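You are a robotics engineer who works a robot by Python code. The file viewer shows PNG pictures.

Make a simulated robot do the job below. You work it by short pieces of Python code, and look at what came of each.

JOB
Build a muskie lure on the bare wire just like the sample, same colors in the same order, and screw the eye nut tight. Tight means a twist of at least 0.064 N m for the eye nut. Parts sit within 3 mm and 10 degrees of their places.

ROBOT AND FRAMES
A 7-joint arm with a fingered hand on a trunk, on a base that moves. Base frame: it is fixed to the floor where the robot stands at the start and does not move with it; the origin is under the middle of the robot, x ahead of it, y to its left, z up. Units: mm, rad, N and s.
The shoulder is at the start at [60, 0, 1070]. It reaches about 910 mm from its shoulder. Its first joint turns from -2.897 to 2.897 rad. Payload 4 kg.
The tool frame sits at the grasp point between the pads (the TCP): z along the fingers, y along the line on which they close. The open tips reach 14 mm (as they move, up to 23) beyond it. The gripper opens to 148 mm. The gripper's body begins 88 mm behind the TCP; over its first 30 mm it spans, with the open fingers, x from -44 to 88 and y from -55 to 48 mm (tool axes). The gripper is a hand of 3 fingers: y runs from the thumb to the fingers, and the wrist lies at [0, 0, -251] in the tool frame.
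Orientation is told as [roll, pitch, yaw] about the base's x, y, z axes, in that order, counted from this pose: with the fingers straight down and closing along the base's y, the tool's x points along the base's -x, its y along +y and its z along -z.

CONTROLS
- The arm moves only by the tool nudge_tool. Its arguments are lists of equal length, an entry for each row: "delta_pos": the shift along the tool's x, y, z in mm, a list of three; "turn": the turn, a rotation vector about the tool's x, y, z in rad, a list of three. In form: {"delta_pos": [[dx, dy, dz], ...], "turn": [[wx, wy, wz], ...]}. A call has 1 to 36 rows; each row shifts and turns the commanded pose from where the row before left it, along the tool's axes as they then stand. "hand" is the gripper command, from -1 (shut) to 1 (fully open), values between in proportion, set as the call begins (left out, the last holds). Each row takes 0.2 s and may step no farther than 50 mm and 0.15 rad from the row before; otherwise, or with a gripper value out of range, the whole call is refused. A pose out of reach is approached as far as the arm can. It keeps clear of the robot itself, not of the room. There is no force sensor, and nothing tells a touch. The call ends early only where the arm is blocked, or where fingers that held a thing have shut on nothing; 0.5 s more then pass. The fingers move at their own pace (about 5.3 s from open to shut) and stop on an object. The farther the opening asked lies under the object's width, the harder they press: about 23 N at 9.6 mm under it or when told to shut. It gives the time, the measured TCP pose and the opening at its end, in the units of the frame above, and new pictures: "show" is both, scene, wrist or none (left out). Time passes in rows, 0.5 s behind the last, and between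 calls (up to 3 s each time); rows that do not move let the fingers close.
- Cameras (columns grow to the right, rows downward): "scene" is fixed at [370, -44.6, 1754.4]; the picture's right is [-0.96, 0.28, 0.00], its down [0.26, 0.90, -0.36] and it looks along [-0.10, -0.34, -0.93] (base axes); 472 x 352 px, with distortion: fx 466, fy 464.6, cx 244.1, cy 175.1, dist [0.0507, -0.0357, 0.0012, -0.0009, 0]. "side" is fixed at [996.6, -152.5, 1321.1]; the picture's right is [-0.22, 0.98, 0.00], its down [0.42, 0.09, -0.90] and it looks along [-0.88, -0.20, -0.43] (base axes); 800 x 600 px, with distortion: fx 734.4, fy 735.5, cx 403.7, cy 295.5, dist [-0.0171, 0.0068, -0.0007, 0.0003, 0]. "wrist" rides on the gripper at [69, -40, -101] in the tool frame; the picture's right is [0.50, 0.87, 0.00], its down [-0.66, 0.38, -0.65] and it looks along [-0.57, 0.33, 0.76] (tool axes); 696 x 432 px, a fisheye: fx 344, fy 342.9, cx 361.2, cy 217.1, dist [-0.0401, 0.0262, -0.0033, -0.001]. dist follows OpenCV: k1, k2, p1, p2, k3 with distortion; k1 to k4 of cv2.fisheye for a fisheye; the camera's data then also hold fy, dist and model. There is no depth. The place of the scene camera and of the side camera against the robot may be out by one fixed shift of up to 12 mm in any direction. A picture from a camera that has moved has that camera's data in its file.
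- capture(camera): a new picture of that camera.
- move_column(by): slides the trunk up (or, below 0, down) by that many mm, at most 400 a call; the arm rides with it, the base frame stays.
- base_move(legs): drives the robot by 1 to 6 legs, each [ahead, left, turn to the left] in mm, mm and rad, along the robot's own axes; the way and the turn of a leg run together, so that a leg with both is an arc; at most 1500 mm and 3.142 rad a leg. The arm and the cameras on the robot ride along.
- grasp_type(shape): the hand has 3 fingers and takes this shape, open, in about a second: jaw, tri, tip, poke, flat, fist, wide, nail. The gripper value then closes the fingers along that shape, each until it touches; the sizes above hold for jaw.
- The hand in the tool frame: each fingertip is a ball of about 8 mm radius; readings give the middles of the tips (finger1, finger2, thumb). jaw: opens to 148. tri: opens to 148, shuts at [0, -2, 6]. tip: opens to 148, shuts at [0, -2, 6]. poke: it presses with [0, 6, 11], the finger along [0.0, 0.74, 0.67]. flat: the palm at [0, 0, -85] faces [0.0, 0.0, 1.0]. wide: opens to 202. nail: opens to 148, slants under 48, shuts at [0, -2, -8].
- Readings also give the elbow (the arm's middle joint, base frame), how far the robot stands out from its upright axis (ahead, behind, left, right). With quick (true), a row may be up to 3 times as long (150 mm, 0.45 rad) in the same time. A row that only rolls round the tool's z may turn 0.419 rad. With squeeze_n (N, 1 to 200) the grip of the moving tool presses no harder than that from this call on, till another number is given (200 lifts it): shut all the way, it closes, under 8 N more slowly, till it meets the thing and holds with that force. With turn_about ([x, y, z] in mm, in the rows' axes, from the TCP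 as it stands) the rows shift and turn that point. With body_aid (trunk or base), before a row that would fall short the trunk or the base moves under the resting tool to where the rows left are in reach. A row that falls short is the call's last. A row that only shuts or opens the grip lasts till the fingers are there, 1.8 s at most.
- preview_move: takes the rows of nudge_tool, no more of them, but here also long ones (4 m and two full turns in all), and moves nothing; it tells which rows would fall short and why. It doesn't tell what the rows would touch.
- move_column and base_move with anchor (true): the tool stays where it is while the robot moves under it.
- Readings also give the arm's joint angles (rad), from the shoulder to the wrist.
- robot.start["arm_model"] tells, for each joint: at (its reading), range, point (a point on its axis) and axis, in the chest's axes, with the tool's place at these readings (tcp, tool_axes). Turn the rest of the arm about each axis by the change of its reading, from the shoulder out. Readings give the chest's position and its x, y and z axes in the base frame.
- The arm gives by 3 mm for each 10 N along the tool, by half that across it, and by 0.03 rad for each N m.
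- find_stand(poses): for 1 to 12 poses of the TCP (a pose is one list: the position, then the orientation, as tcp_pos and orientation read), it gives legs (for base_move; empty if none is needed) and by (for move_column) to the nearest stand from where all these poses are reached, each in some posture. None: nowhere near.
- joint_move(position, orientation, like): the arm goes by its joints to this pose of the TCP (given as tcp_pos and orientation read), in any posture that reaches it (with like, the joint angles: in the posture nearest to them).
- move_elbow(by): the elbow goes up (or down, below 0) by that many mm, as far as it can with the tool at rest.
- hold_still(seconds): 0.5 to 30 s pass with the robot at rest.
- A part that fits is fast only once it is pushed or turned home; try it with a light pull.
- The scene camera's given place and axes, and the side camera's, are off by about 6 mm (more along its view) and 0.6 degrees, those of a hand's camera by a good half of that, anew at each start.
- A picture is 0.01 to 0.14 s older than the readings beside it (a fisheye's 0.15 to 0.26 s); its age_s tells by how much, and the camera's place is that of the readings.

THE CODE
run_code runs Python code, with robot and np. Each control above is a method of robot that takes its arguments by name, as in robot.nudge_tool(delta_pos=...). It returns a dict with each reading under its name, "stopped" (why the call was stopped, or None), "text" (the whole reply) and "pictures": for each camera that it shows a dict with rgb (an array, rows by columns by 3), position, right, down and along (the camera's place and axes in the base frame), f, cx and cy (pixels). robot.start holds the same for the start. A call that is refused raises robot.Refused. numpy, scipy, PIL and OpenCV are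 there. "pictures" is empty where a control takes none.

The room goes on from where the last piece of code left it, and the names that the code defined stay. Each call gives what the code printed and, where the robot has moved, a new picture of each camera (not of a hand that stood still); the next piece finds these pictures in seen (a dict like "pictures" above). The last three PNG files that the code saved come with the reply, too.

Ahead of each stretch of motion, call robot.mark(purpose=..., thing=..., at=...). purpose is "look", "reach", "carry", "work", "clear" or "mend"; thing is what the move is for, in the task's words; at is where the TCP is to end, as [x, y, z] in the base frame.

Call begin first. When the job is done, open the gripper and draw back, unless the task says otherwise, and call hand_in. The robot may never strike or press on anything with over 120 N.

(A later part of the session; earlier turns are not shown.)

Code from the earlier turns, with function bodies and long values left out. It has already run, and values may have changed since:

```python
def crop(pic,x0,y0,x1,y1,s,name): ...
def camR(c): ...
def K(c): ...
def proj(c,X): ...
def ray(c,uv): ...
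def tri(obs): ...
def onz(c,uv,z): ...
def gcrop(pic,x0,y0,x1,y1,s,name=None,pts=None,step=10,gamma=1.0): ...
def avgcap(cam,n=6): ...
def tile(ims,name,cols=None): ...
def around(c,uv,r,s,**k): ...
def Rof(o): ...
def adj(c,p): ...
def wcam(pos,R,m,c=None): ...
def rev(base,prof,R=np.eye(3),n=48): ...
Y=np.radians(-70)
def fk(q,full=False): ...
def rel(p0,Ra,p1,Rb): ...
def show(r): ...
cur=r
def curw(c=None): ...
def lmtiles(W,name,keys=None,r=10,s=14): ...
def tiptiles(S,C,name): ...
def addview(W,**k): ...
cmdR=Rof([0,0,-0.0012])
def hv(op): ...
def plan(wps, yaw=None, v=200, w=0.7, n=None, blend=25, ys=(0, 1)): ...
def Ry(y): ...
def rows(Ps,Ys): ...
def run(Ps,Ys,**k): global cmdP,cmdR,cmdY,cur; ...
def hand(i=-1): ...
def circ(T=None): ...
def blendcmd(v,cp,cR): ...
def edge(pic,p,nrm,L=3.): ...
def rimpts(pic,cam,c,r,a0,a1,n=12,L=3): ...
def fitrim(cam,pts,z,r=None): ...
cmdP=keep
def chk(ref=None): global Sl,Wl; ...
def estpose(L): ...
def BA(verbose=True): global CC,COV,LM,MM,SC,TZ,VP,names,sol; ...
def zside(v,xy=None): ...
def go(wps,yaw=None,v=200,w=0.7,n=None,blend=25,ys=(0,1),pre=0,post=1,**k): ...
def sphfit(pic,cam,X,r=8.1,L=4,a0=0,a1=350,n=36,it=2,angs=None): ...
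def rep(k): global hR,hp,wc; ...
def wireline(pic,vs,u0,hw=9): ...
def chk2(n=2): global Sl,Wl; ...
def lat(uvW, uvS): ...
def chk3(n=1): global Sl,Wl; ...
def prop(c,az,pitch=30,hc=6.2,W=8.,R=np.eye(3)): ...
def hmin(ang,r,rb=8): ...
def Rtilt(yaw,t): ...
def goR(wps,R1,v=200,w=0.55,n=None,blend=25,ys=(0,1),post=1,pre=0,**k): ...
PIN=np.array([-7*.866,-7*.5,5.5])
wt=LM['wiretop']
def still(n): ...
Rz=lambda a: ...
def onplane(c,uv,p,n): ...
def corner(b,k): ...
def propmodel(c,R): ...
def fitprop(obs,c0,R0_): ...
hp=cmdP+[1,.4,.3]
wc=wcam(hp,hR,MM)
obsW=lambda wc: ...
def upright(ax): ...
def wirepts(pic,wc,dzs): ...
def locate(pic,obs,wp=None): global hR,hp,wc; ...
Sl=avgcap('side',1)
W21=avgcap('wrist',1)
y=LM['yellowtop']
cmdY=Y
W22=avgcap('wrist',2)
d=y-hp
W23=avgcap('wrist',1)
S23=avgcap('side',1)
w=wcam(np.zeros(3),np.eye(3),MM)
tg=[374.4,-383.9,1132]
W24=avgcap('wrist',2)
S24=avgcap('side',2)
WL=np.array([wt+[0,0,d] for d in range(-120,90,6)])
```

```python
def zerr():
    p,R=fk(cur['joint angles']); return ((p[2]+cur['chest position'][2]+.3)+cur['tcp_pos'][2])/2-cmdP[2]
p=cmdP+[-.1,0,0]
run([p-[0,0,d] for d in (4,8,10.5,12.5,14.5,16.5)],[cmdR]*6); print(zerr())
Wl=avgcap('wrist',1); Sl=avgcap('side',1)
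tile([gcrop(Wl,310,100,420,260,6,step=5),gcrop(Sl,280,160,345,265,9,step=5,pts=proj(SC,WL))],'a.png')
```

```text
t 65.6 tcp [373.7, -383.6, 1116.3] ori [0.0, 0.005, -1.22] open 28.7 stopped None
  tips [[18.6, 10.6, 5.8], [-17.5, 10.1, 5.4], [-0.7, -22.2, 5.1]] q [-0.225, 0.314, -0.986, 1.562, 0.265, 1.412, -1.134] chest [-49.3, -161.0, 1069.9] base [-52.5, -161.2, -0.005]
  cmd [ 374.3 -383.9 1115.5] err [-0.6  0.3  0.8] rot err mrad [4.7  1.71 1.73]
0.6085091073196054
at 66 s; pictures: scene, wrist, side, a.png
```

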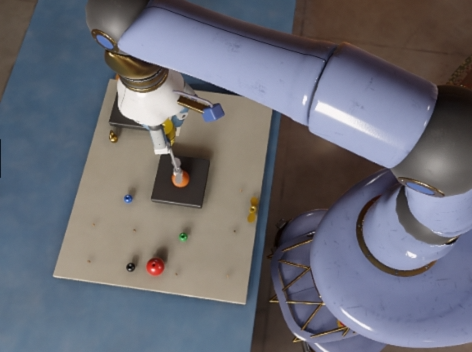

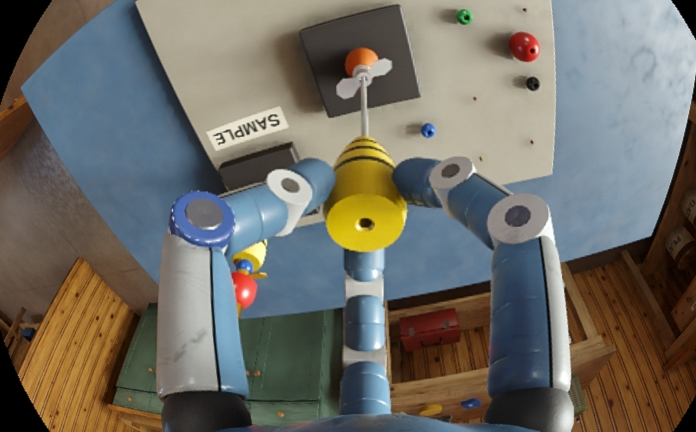

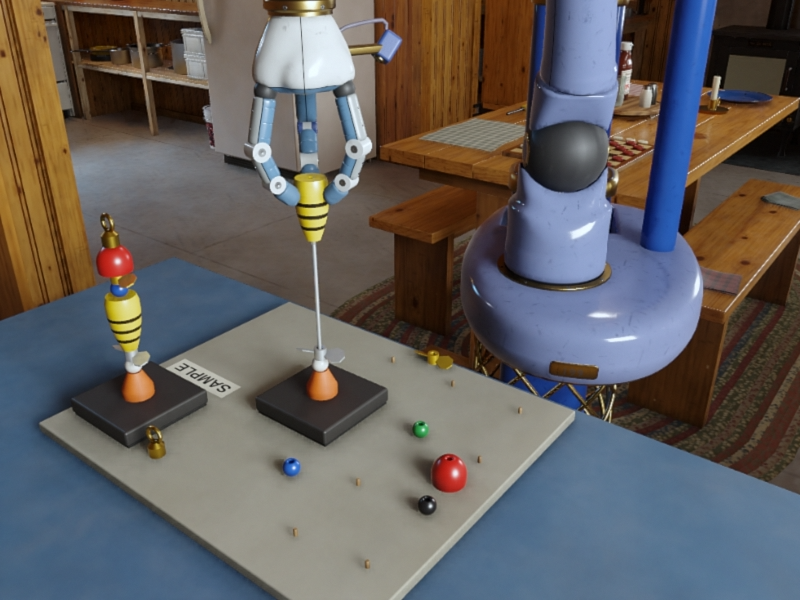

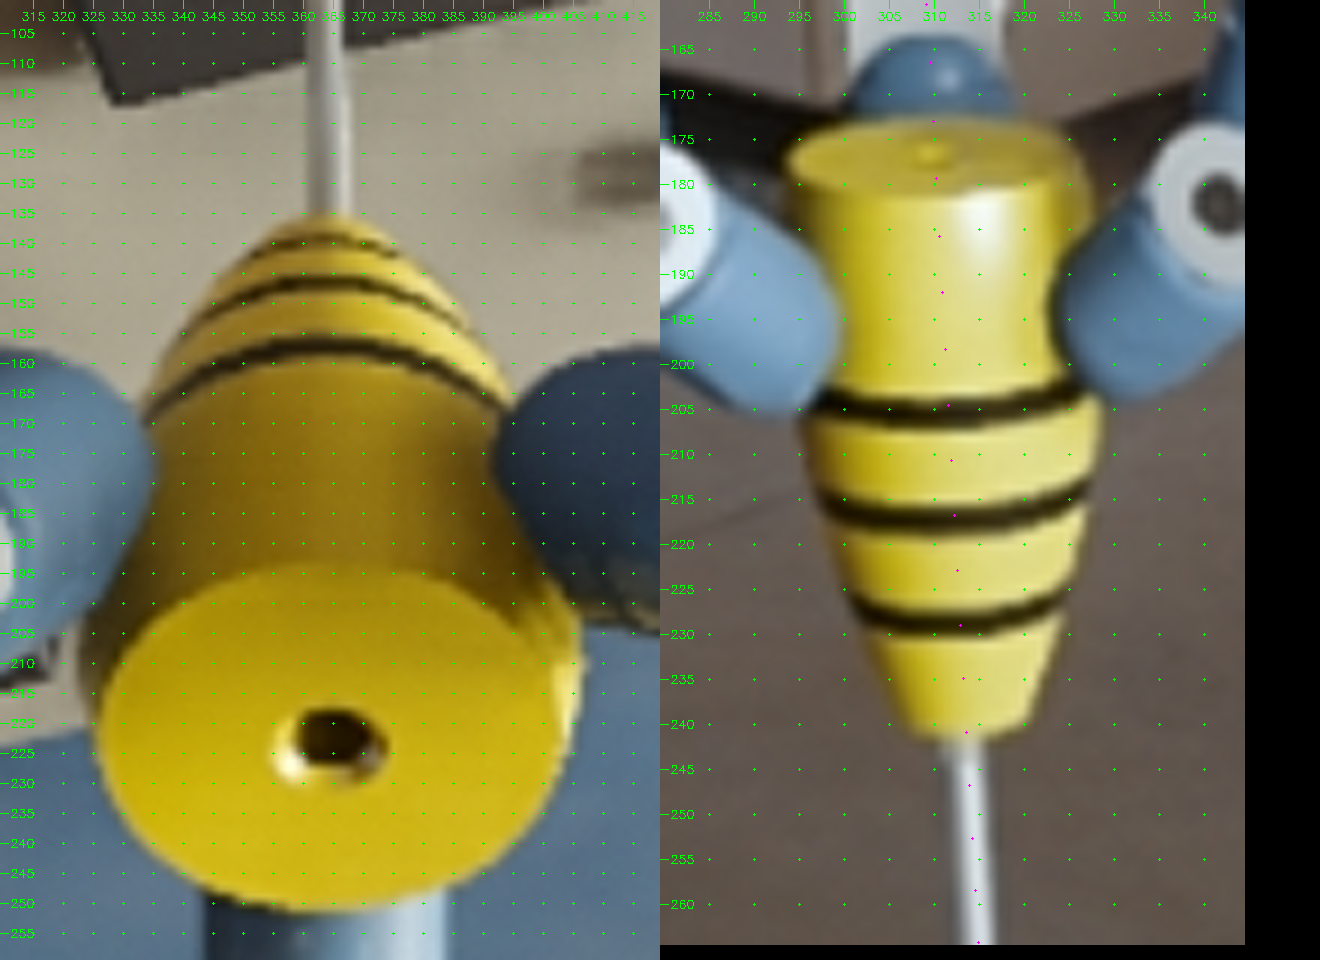

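```python
goR([[cmdP[0],cmdP[1]+.1,1088]],cmdR,n=3,post=0); print(zerr()); assert zerr()<2.2
goR([[cmdP[0],cmdP[1],1050]],cmdR,n=3,post=0); print(zerr()); assert zerr()<2.5
run([[cmdP[0],cmdP[1],z] for z in (1038,1022,1009,1003,1000.5)],[cmdR]*5); print(zerr())
Wl=avgcap('wrist',1); Sl=avgcap('side',2)
tile([gcrop(Wl,280,90,450,400,3),gcrop(Sl,280,275,360,405,7,step=5)],'a.png')
```

```text
t 66.6 tcp [373.5, -383.5, 1087.9] ori [0.0, 0.005, -1.222] open 28.7 stopped None
  tips [[18.6, 10.6, 5.8], [-17.5, 10.1, 5.4], [-0.7, -22.2, 5.1]] q [-0.241, 0.337, -1.004, 1.632, 0.291, 1.339, -1.157] chest [-49.3, -161.0, 1069.6] base [-52.5, -161.2, -0.005]
  cmd [ 374.3 -383.8 1088. ] err [-0.8  0.3 -0.1] rot err mrad [ 4.7   1.71 -0.27]
0.23020395852108777
t 67.6 tcp [374.6, -384.3, 1049.6] ori [-0.002, 0.006, -1.222] open 28.7 stopped None
  tips [[18.6, 10.6, 5.8], [-17.1, 10.7, 4.8], [0.2, -21.4, 4.9]] q [-0.222, 0.367, -0.974, 1.717, 0.321, 1.234, -1.182] chest [-49.2, -161.0, 1069.6] base [-52.5, -161.2, -0.005]
  cmd [ 374.3 -383.8 1050. ] err [ 0.3 -0.5 -0.4] rot err mrad [ 4.95  3.93 -0.26]
-0.035288908283291676
t 68.9 tcp [373.5, -383.6, 1001.5] ori [0.0, 0.005, -1.22] open 28.8 stopped None
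  tips [[18.6, 10.6, 5.8], [-18.5, 10.1, 4.6], [0.2, -21.4, 4.9]] q [-0.183, 0.419, -0.925, 1.812, 0.374, 1.101, -1.227] chest [-49.2, -161.0, 1069.6] base [-52.5, -161.2, -0.005]
  cmd [ 374.3 -383.8 1000.5] err [-0.8  0.2  1. ] rot err mrad [4.7  1.71 1.73]
0.5964451943664244
at 69 s; pictures: scene, wrist, side, a.png
```

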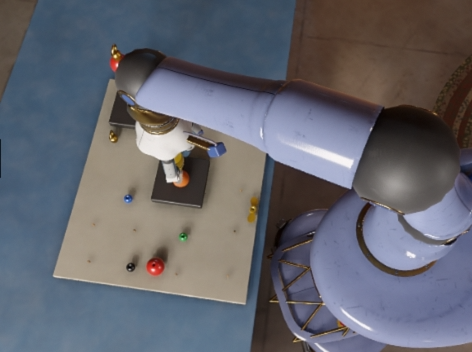

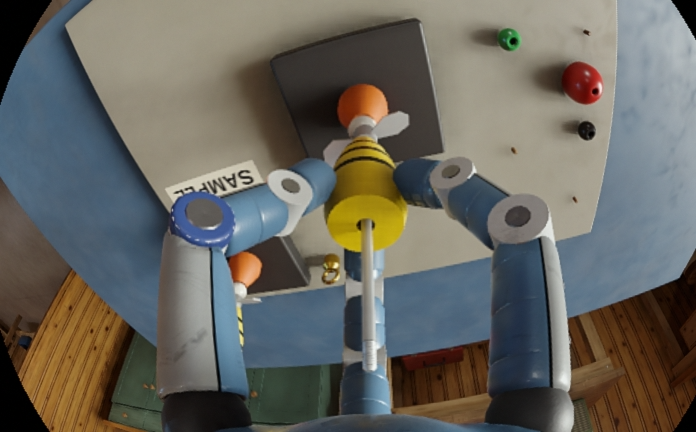

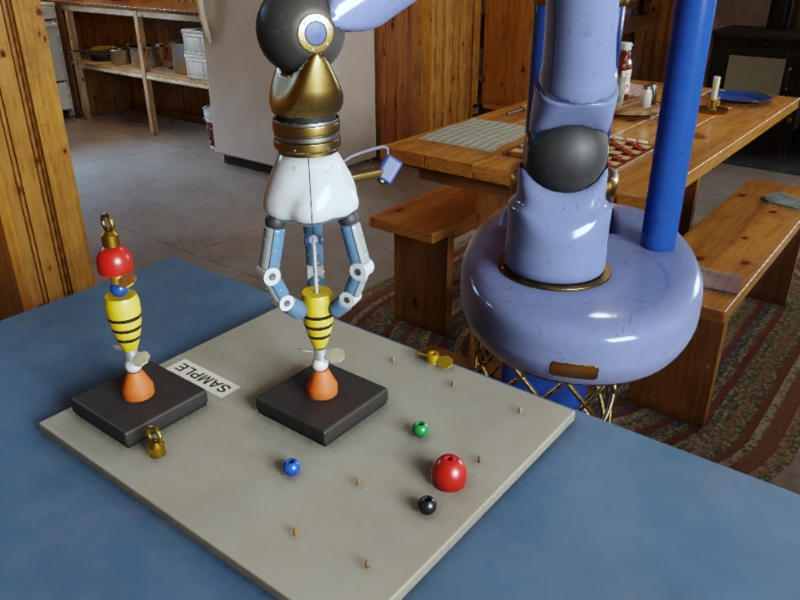

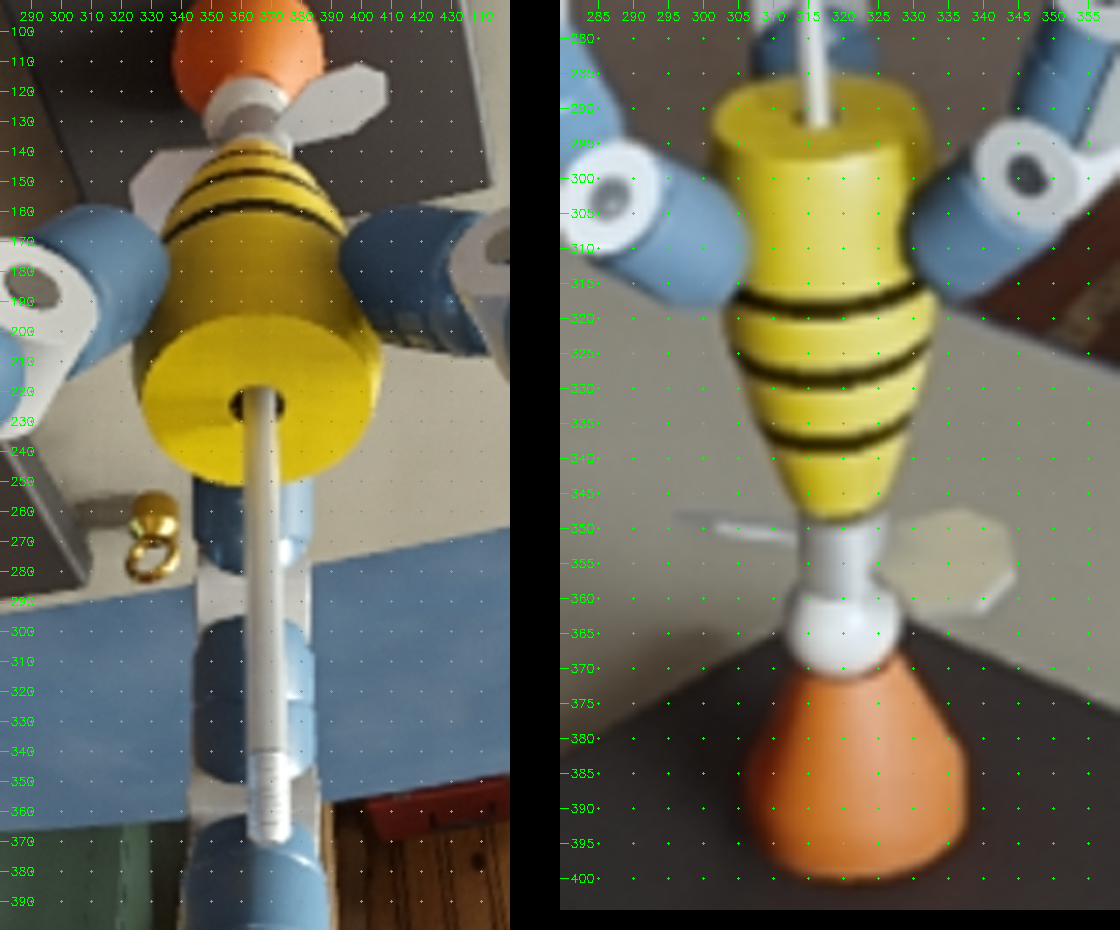

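```python
p=cmdP+[0,0,-1.8]
run([p]*4,[Y,Y-np.radians(3),Y-np.radians(11),Y-np.radians(18)]); print(zerr())
robot.mark(purpose='clear',thing='yellow body',at=cmdP.round(1).tolist())
run(*still(1),hand=hv(42),squeeze_n=10)
Wl=avgcap('wrist',1); Sl=avgcap('side',1); w=wcam(cmdP+[.3,.6,0],cmdR,MM); Q=propmodel([*wt[:2],946],Rz(65))
tile([gcrop(Wl,290,90,440,270,5,pts=proj(w,Q)),gcrop(Sl,280,275,360,405,7,step=5,pts=proj(SC,Q))],'a.png')
```

```text
t 70.1 tcp [373.9, -383.6, 999.6] ori [0.001, 0.004, -1.535] open 28.7 stopped None
  tips [[18.6, 10.6, 5.8], [-18.3, 10.9, 5.5], [0.2, -21.4, 4.9]] q [-0.239, 0.454, -1.009, 1.815, 0.429, 1.115, -0.958] chest [-49.3, -161.0, 1069.4] base [-52.5, -161.2, -0.005]
  cmd [ 374.3 -383.8  998.7] err [-0.4  0.2  0.9] rot err mrad [ 4.03 -0.86  0.89]
0.7645190749774429
t 71.5 tcp [373.9, -383.7, 999.7] ori [0.001, 0.001, -1.532] open 41.7 stopped None
  tips [[23.3, 14.4, 7.0], [-24.6, 13.7, 6.0], [-0.6, -28.5, 5.8]] q [-0.237, 0.454, -1.007, 1.815, 0.429, 1.115, -0.96] chest [-49.3, -161.0, 1069.4] base [-52.5, -161.2, -0.005]
  cmd [ 374.3 -383.8  998.7] err [-0.4  0.1  1. ] rot err mrad [ 1.04 -0.96  3.89]
at 72 s; pictures: scene, wrist, side, a.png
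```

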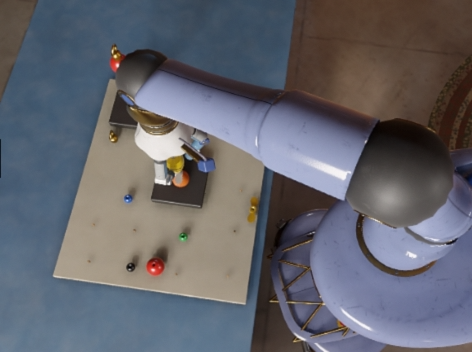

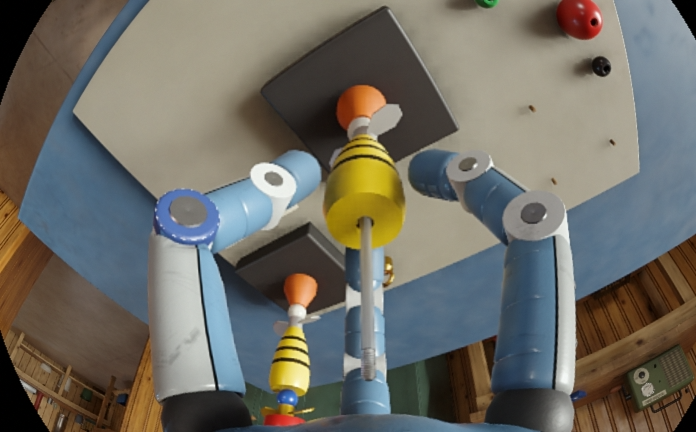

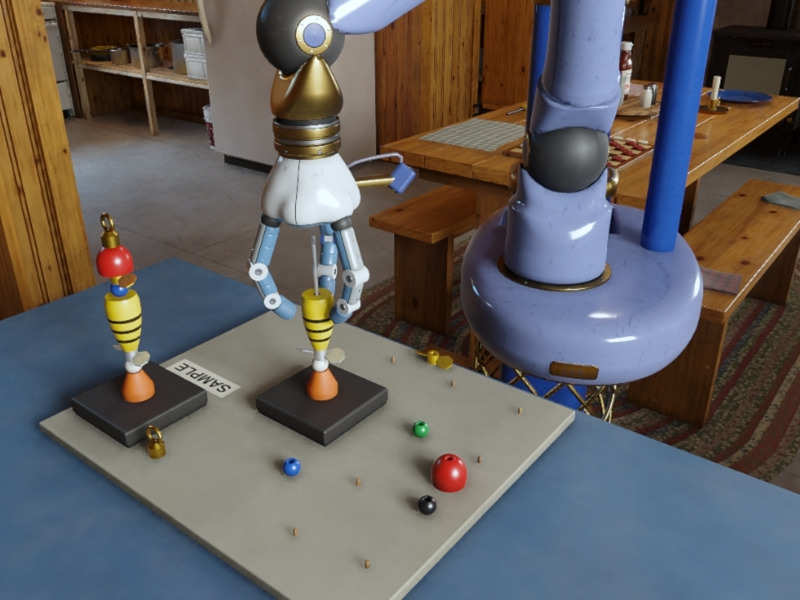

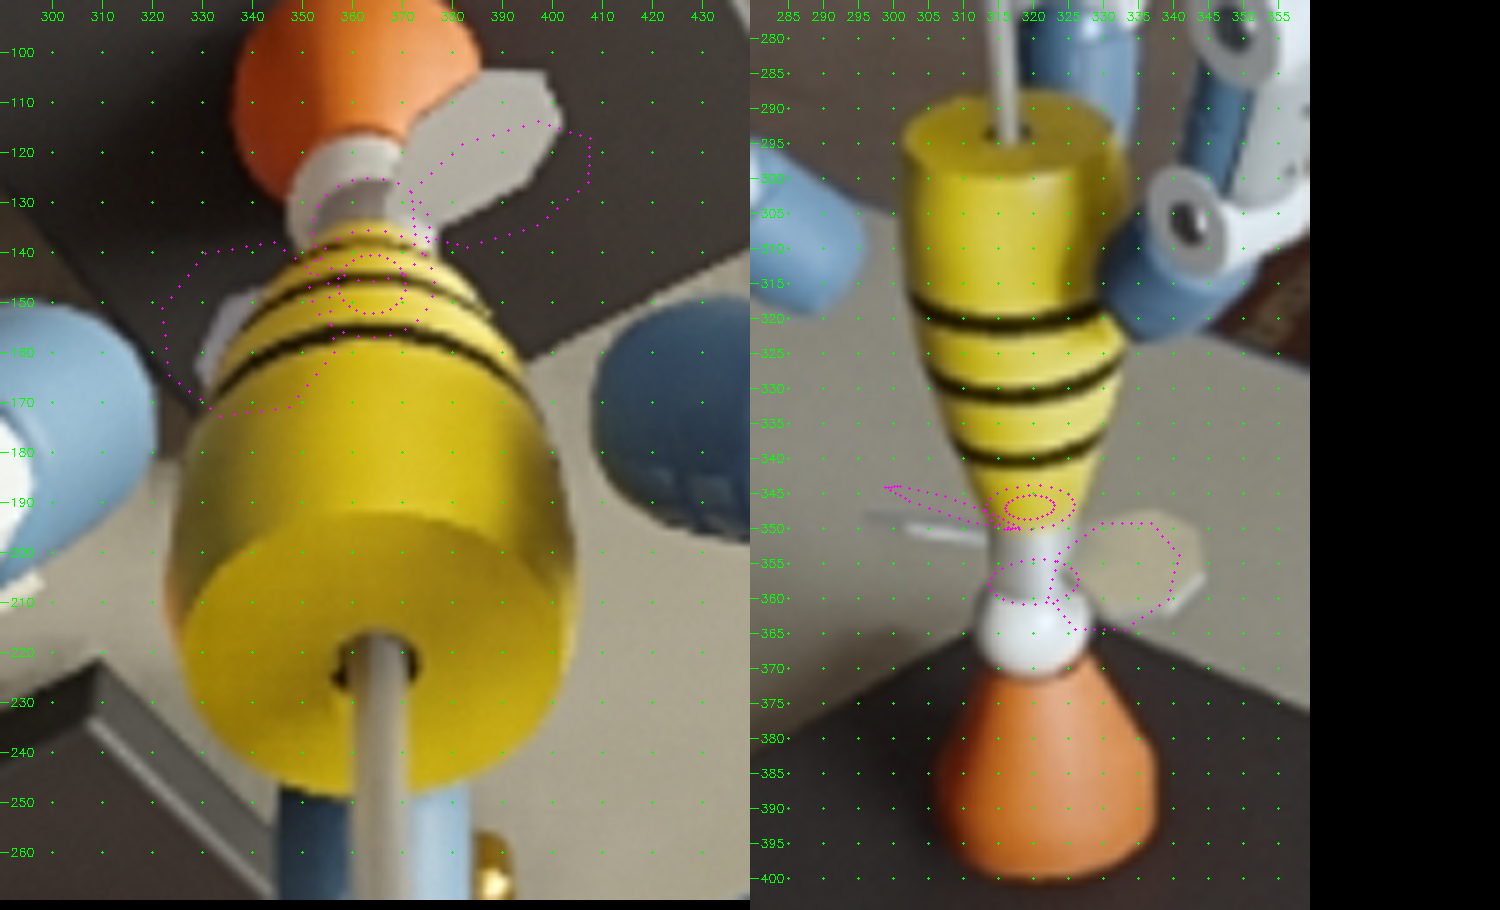

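```python
b=LM['blue']; print(b)
robot.mark(purpose='reach',thing='blue bead',at=[round(b[0],1),round(b[1],1),886.5])
go([[cmdP[0],cmdP[1],1108],[b[0],b[1],1108],[b[0]-.2,b[1]-.6,960],[b[0]-.2,b[1]-.6,905]],Y,v=200,blend=[25,45,25],ys=(.25,.9),post=2)
W25=avgcap('wrist',2)
lmtiles(W25,'a.png',keys=['p1','p2','p3','p4','p5','p6','blue','green','black','redtop','c4','l1','l2','l3','l4'],r=22,s=7)
```

```text
[ 482.59 -378.06  879.22]
t 74.6 tcp [483.2, -378.5, 905.0] ori [-0.002, 0.002, -1.218] open 40.8 stopped None
  tips [[23.3, 14.4, 7.0], [-24.6, 13.7, 6.0], [-0.6, -28.5, 5.8]] q [-0.063, 0.799, -0.766, 1.524, 0.606, 1.068, -1.204] chest [-49.3, -160.9, 1069.6] base [-52.5, -161.2, -0.005]
  cmd [ 482.39 -378.66  905.  ] err [0.81 0.16 0.  ] rot err mrad [1.19 2.57 3.73]
at 75 s; pictures: scene, wrist, side, a.png
```

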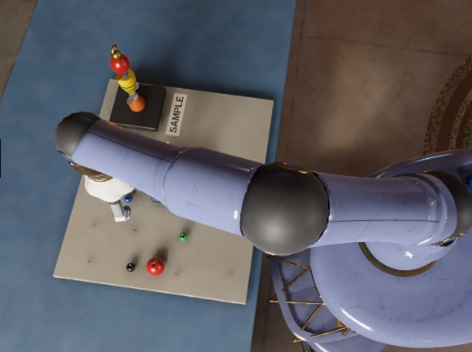

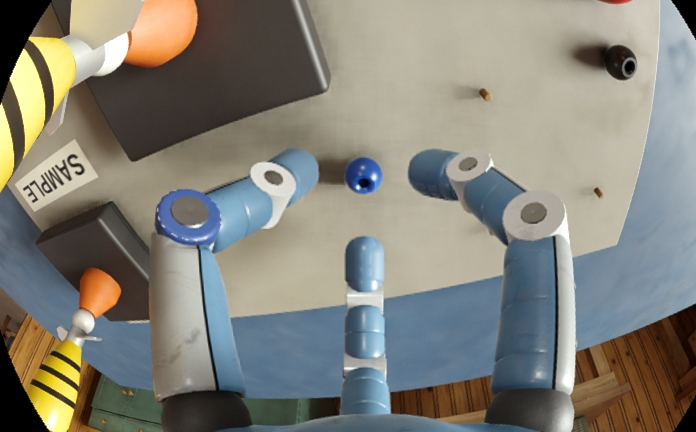

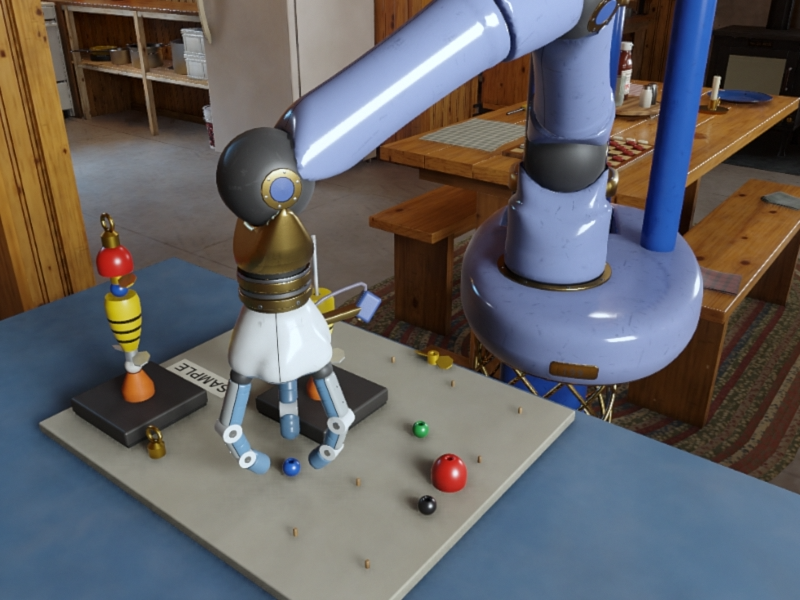

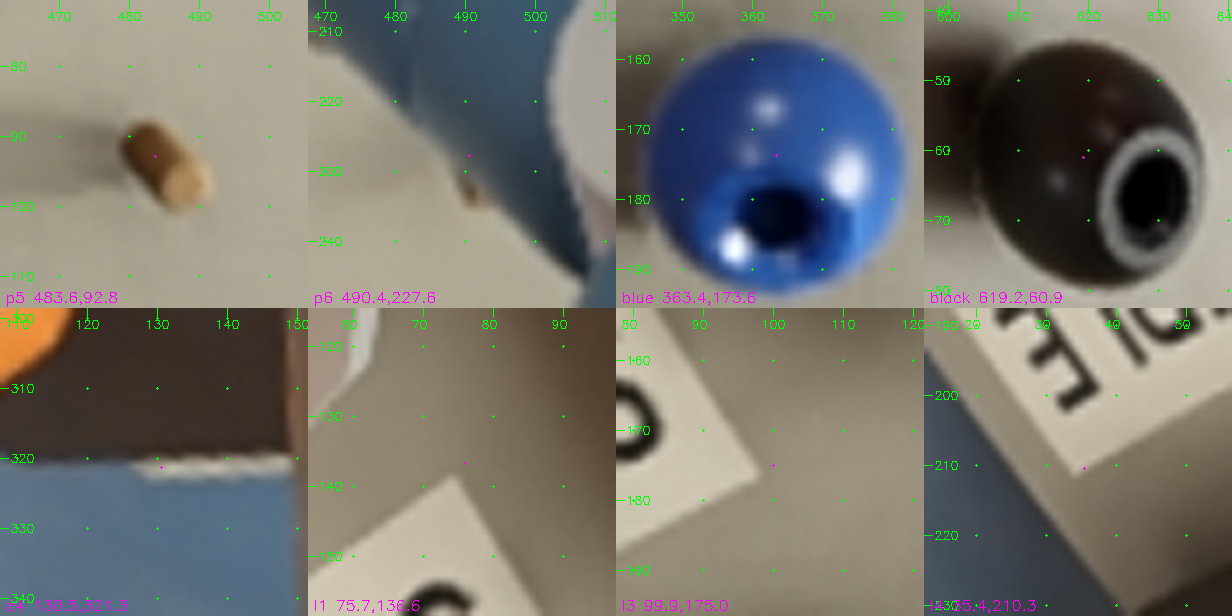

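```python
cb,rb,_=sphfit(W25,curw(),b); ck,_,_=sphfit(W25,curw(),LM['black']); print(cb,rb,ck)
locate(W25,{'p5':(485.3,94.4),'blue':cb,'black':ck,'l1':(74.8,138.2),'l3':(98.3,176.4),'l4':(34,212)})
d=onz(wc,cb,b[2])-hp; print(d); assert np.abs(d[:2]).max()<2
go([cmdP+d+[0,0,7.4]],n=4,post=0,hand=hv(24))
run(*still(1),hand=-1,squeeze_n=7)
print(circ()); assert 12.3<circ()[1]<16
Wg=avgcap('wrist',1); gcrop(Wg,300,150,430,270,5,'c.png')
robot.mark(purpose='carry',thing='blue bead',at=[374.3,-384,1022])
tg=np.array([374.2,-384.1])
go([cmdP+[0,0,90],[468,-380,1118],[tg[0],tg[1],1118],[tg[0],tg[1],1096]],v=170,blend=[35,45,15],post=2)
chk2()
```

```text
[363.23 175.34] 8.182610220605525 [620.38  62.21]
hand [ 482.9  -378.49  903.8 ] -cmd [ 0.52  0.17 -1.2 ] rot [ 1.83 -0.41  4.42] res 1.6063320700821748
[ -0.51   0.31 -24.58]
t 75.9 tcp [482.3, -377.7, 888.6] ori [-0.002, 0.002, -1.218] open 23.3 stopped None
  tips [[17.3, 10.1, 6.3], [-18.2, 10.3, 6.0], [0.2, -20.2, 6.1]] q [-0.072, 0.831, -0.775, 1.541, 0.644, 1.04, -1.23] chest [-49.3, -161.1, 1070.1] base [-52.5, -161.2, -0.005]
  cmd [ 481.88 -378.35  887.82] err [0.42 0.65 0.78] rot err mrad [1.19 2.57 3.73]
t 77.2 tcp [482.3, -377.7, 888.5] ori [-0.002, 0.002, -1.218] open 11.3 stopped None
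  tips [[11.2, 4.9, 4.8], [-11.4, 6.8, 5.6], [0.2, -13.0, 6.4]] q [-0.072, 0.831, -0.773, 1.541, 0.644, 1.04, -1.229] chest [-49.2, -161.0, 1070.0] base [-52.5, -161.2, -0.005]
  cmd [ 481.88 -378.35  887.82] err [0.42 0.65 0.68] rot err mrad [1.19 2.57 3.73]
(array([-0.61, -0.17]), np.float64(12.850825047075485))
t 80.3 tcp [373.9, -384.1, 1095.9] ori [-0.002, 0.002, -1.218] open 11.0 stopped None
  tips [[10.4, 5.8, 5.4], [-12.3, 6.8, 6.2], [0.1, -12.0, 6.3]] q [-0.234, 0.33, -0.997, 1.611, 0.284, 1.358, -1.154] chest [-49.3, -161.0, 1069.4] base [-52.5, -161.2, -0.005]
  cmd [ 374.2 -384.1 1096. ] err [-0.3  0.  -0.1] rot err mrad [1.19 2.57 3.73]
at 80 s; pictures: scene, wrist, side, c.png, a.png
```

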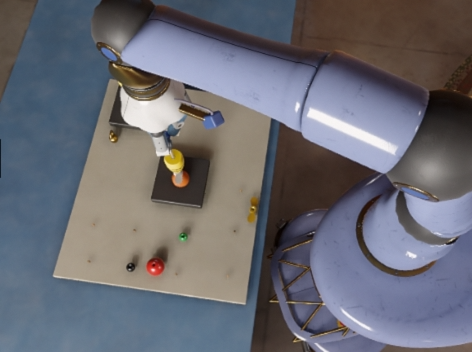

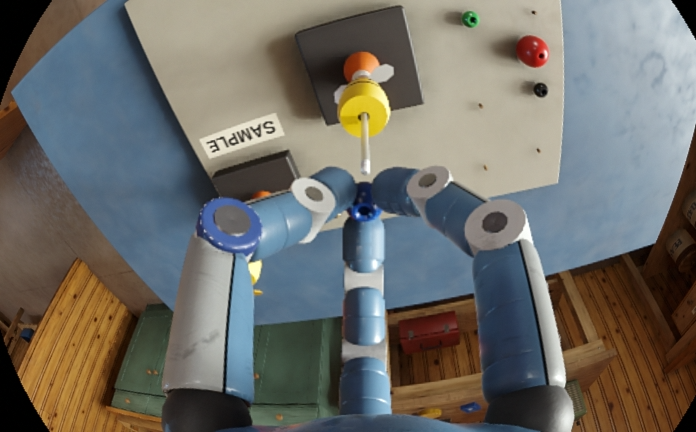

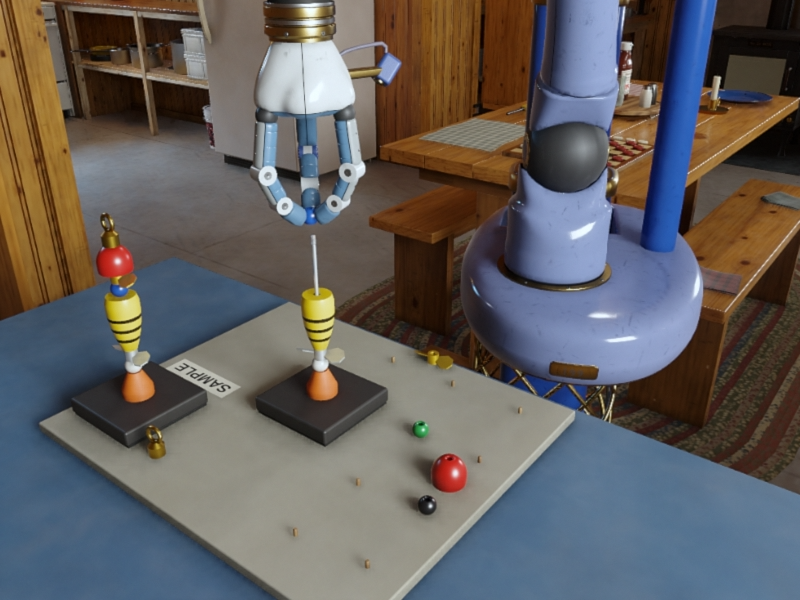

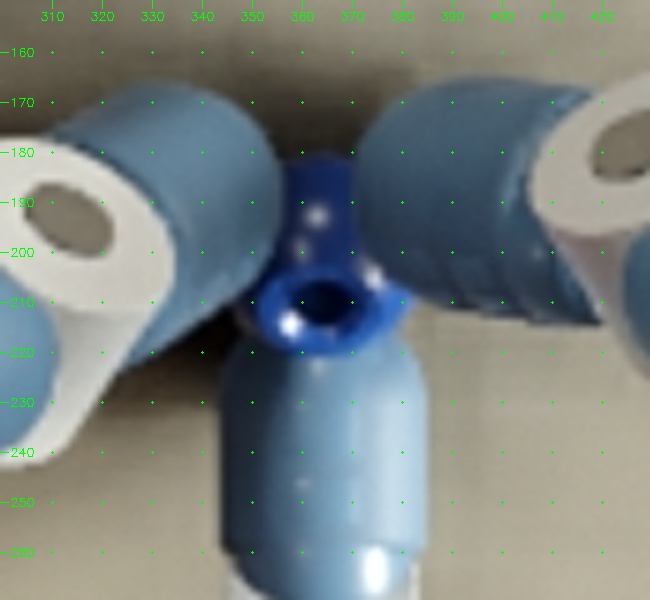

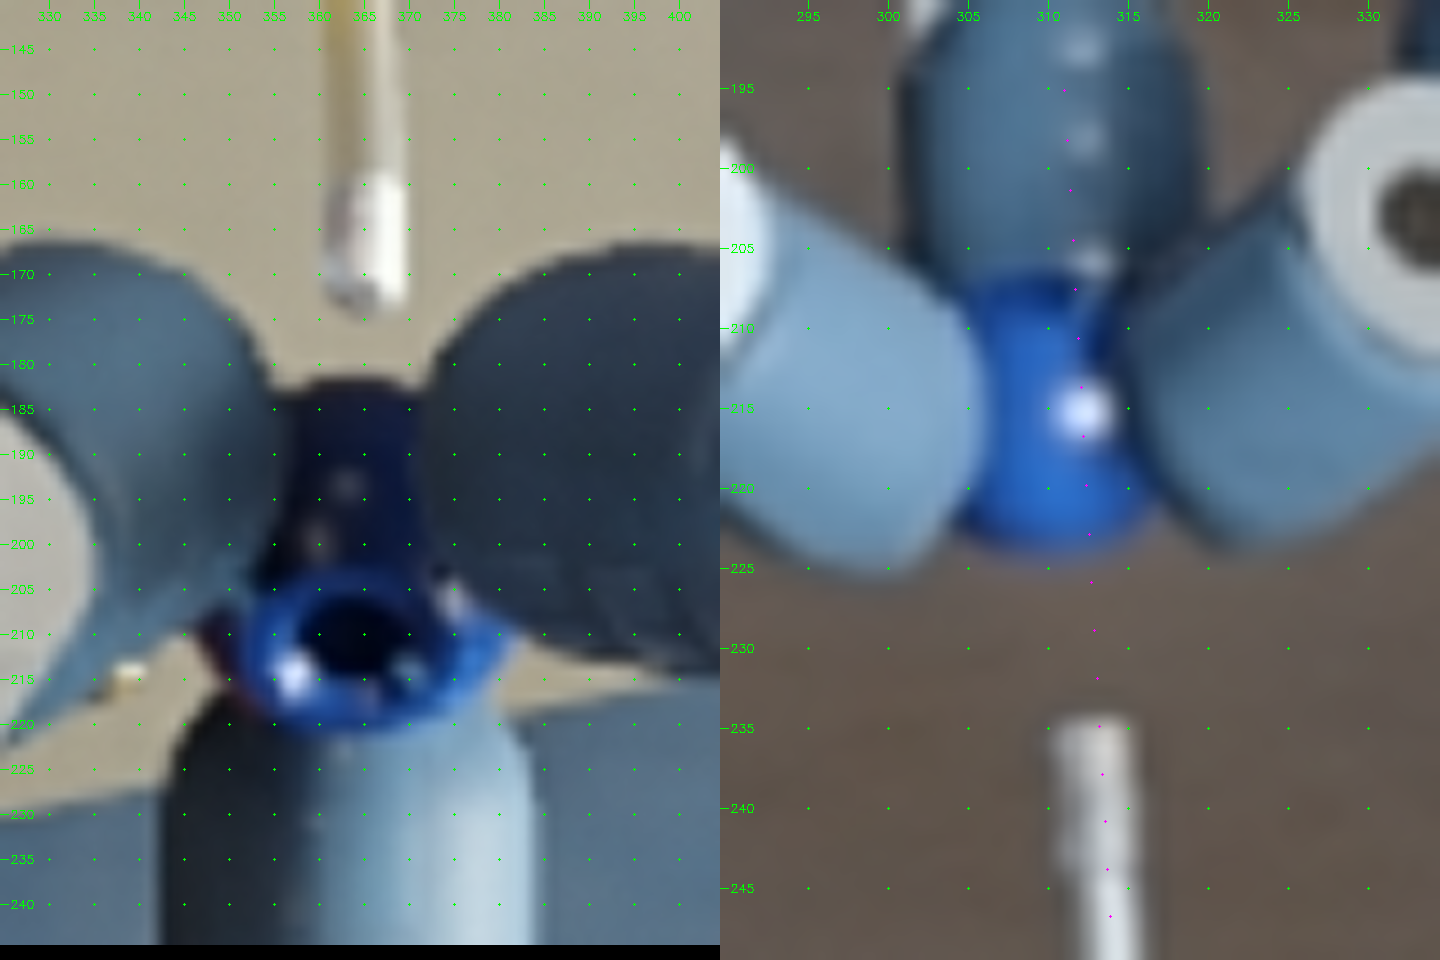

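```python
p=cmdP+[-0.55,1.45,0]
run([[p[0],p[1],z] for z in (1092,1087.5,1084.5,1082.5,1080.5,1078.5)],[cmdY]*6); print(zerr())
chk3()
```

```text
t 81.8 tcp [373.7, -381.4, 1078.8] ori [-0.002, 0.002, -1.218] open 11.5 stopped None
  tips [[10.3, 6.1, 6.4], [-12.3, 6.8, 6.2], [0.2, -12.2, 4.7]] q [-0.236, 0.335, -0.986, 1.66, 0.29, 1.306, -1.157] chest [-49.2, -161.0, 1069.4] base [-52.5, -161.2, -0.005]
  cmd [ 373.65 -382.65 1078.5 ] err [0.05 1.25 0.3 ] rot err mrad [1.19 2.57 3.73]
0.15094221018580356
at 82 s; pictures: scene, wrist, side, a.png
```

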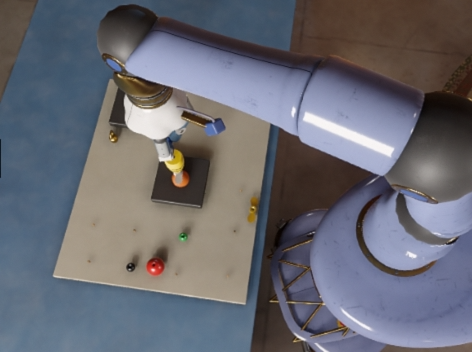

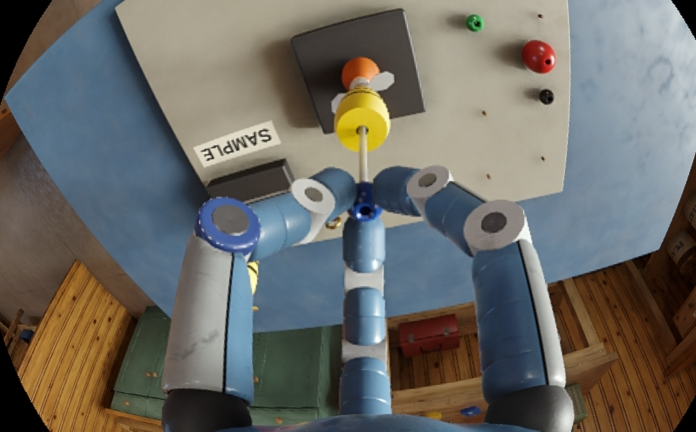

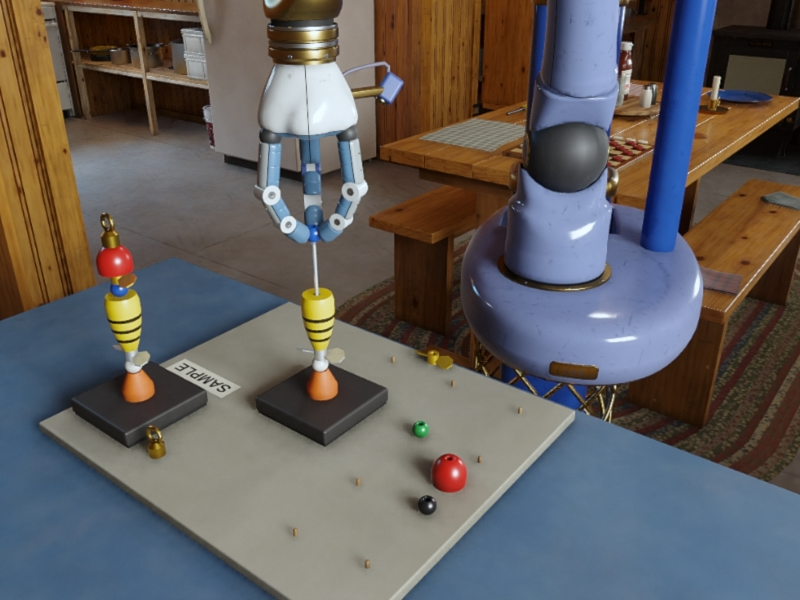

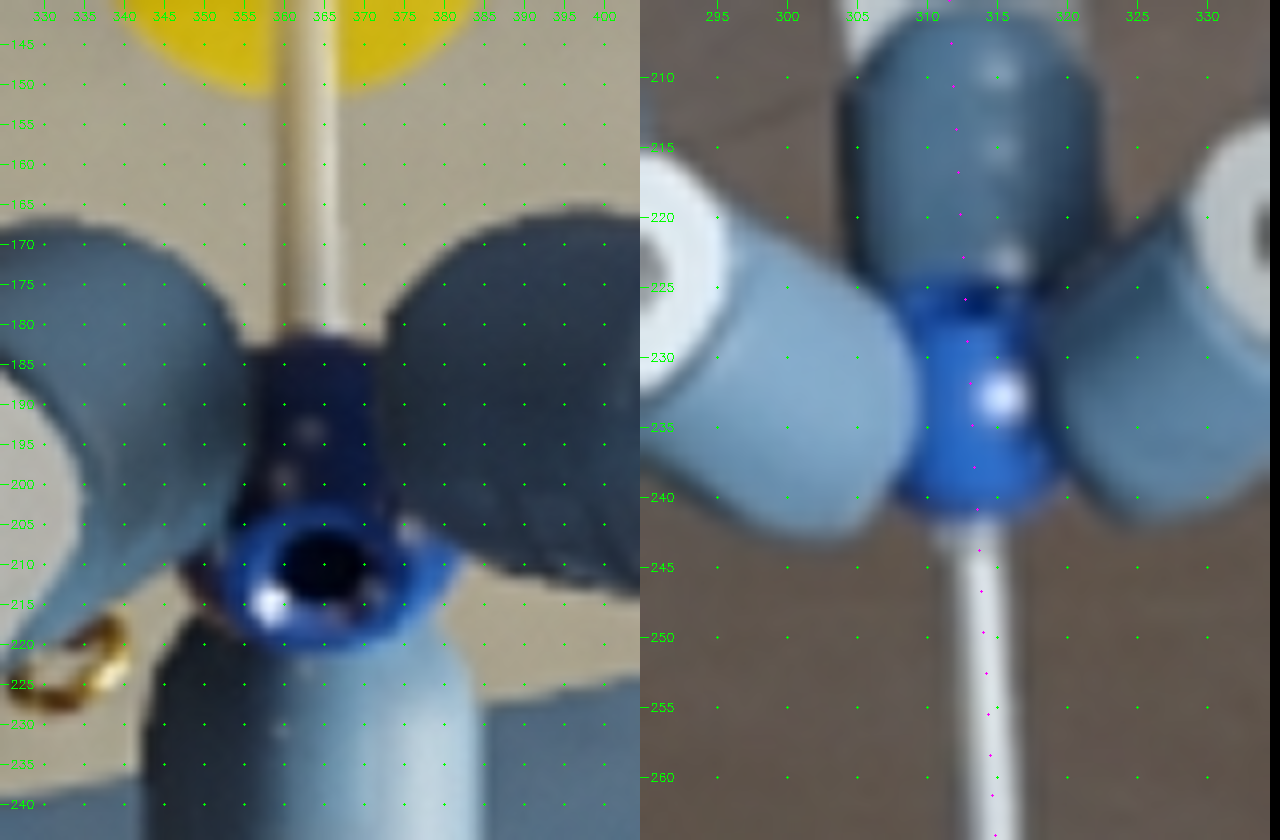

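```python
go([[cmdP[0]-.15,cmdP[1]-.3,1062]],n=3,post=0); assert zerr()<2
go([[cmdP[0],cmdP[1],1023.5]],n=4,post=0)
robot.mark(purpose='clear',thing='blue bead',at=cmdP.round(1).tolist())
run(*still(1),hand=hv(22),squeeze_n=10)
Sl=avgcap('side',1); gcrop(Sl,250,190,385,420,4,'c.png')
g=LM['goldtop']; R1=Rtilt(np.radians(-93.5),25); tg=g+[0,0,14]-R1@PIN-[.6,.4,0]
robot.mark(purpose='reach',thing='gold prop',at=(tg-[0,0,16.4]).round(1).tolist())
a,b_=rel(cmdP,cmdR,tg,R1); print(robot.preview_move(delta_pos=[a],turn=[b_])['text'])
goR([[cmdP[0],cmdP[1],1110],[275,-300,1110],[tg[0],tg[1],960],tg],R1,v=190,blend=[25,50,25],ys=(.4,.92),post=2)
W26=avgcap('wrist',2); S26=avgcap('side',1); Q=propmodel(g,Rz(65))
tile([gcrop(W26,290,120,440,260,5,pts=proj(curw(),Q)),gcrop(S26,395,305,465,375,10,pts=proj(SC,Q))],'a.png')
lmtiles(W26,'b.png',keys=['p1','p2','p3','p4','p5','p6','black','green','redtop','goldtop','c2','c3','l1','l3'],r=16,s=10)
```

```text
t 82.9 tcp [373.5, -382.4, 1062.5] ori [-0.002, 0.002, -1.218] open 11.4 stopped None
  tips [[10.3, 6.1, 6.4], [-12.8, 7.5, 6.2], [0.2, -12.2, 4.7]] q [-0.229, 0.346, -0.976, 1.698, 0.3, 1.26, -1.168] chest [-49.3, -161.0, 1069.4] base [-52.5, -161.2, -0.005]
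  cmd [ 373.5  -382.95 1062.  ] err [0.   0.55 0.5 ] rot err mrad [1.19 2.57 3.73]
t 84.0 tcp [373.5, -382.5, 1023.4] ori [-0.002, 0.002, -1.218] open 10.3 stopped None
  tips [[10.3, 6.1, 6.4], [-12.8, 7.5, 6.2], [0.0, -12.2, 6.7]] q [-0.223, 0.394, -0.974, 1.777, 0.356, 1.162, -1.213] chest [-49.2, -161.0, 1069.4] base [-52.5, -161.2, -0.005]
  cmd [ 373.5  -382.95 1023.5 ] err [ 0.    0.45 -0.1 ] rot err mrad [1.19 2.57 3.73]
t 85.1 tcp [374.0, -383.7, 1024.9] ori [-0.002, 0.002, -1.218] open 20.5 stopped None
  tips [[17.2, 8.3, 5.9], [-15.8, 9.9, 6.2], [0.2, -19.2, 6.0]] q [-0.225, 0.393, -0.974, 1.777, 0.354, 1.162, -1.213] chest [-49.3, -161.0, 1069.4] base [-52.5, -161.2, -0.005]
  cmd [ 373.5  -382.95 1023.5 ] err [ 0.5  -0.75  1.4 ] rot err mrad [1.19 2.57 3.73]
every row is in reach
fingertips at the last pose, as now bent (base frame): [[268.0, -267.0, 910.0], [268.0, -298.0, 898.0], [240.0, -280.0, 897.0]]
t 88.4 tcp [258.6, -283.7, 906.8] ori [0.227, 0.377, -1.589] open 20.6 stopped None
  tips [[17.2, 8.3, 5.9], [-15.8, 9.9, 6.2], [0.2, -19.2, 6.0]] q [-1.218, -0.393, -1.948, 2.454, 0.12, 0.616, -0.784] chest [-49.3, -161.0, 1069.9] base [-52.5, -161.2, -0.005]
  cmd [ 257.53 -284.18  906.08] err [1.07 0.48 0.72] rot err mrad [2.33 1.88 0.03]
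at 88 s; pictures: scene, wrist, side, c.png, a.png, b.png
```

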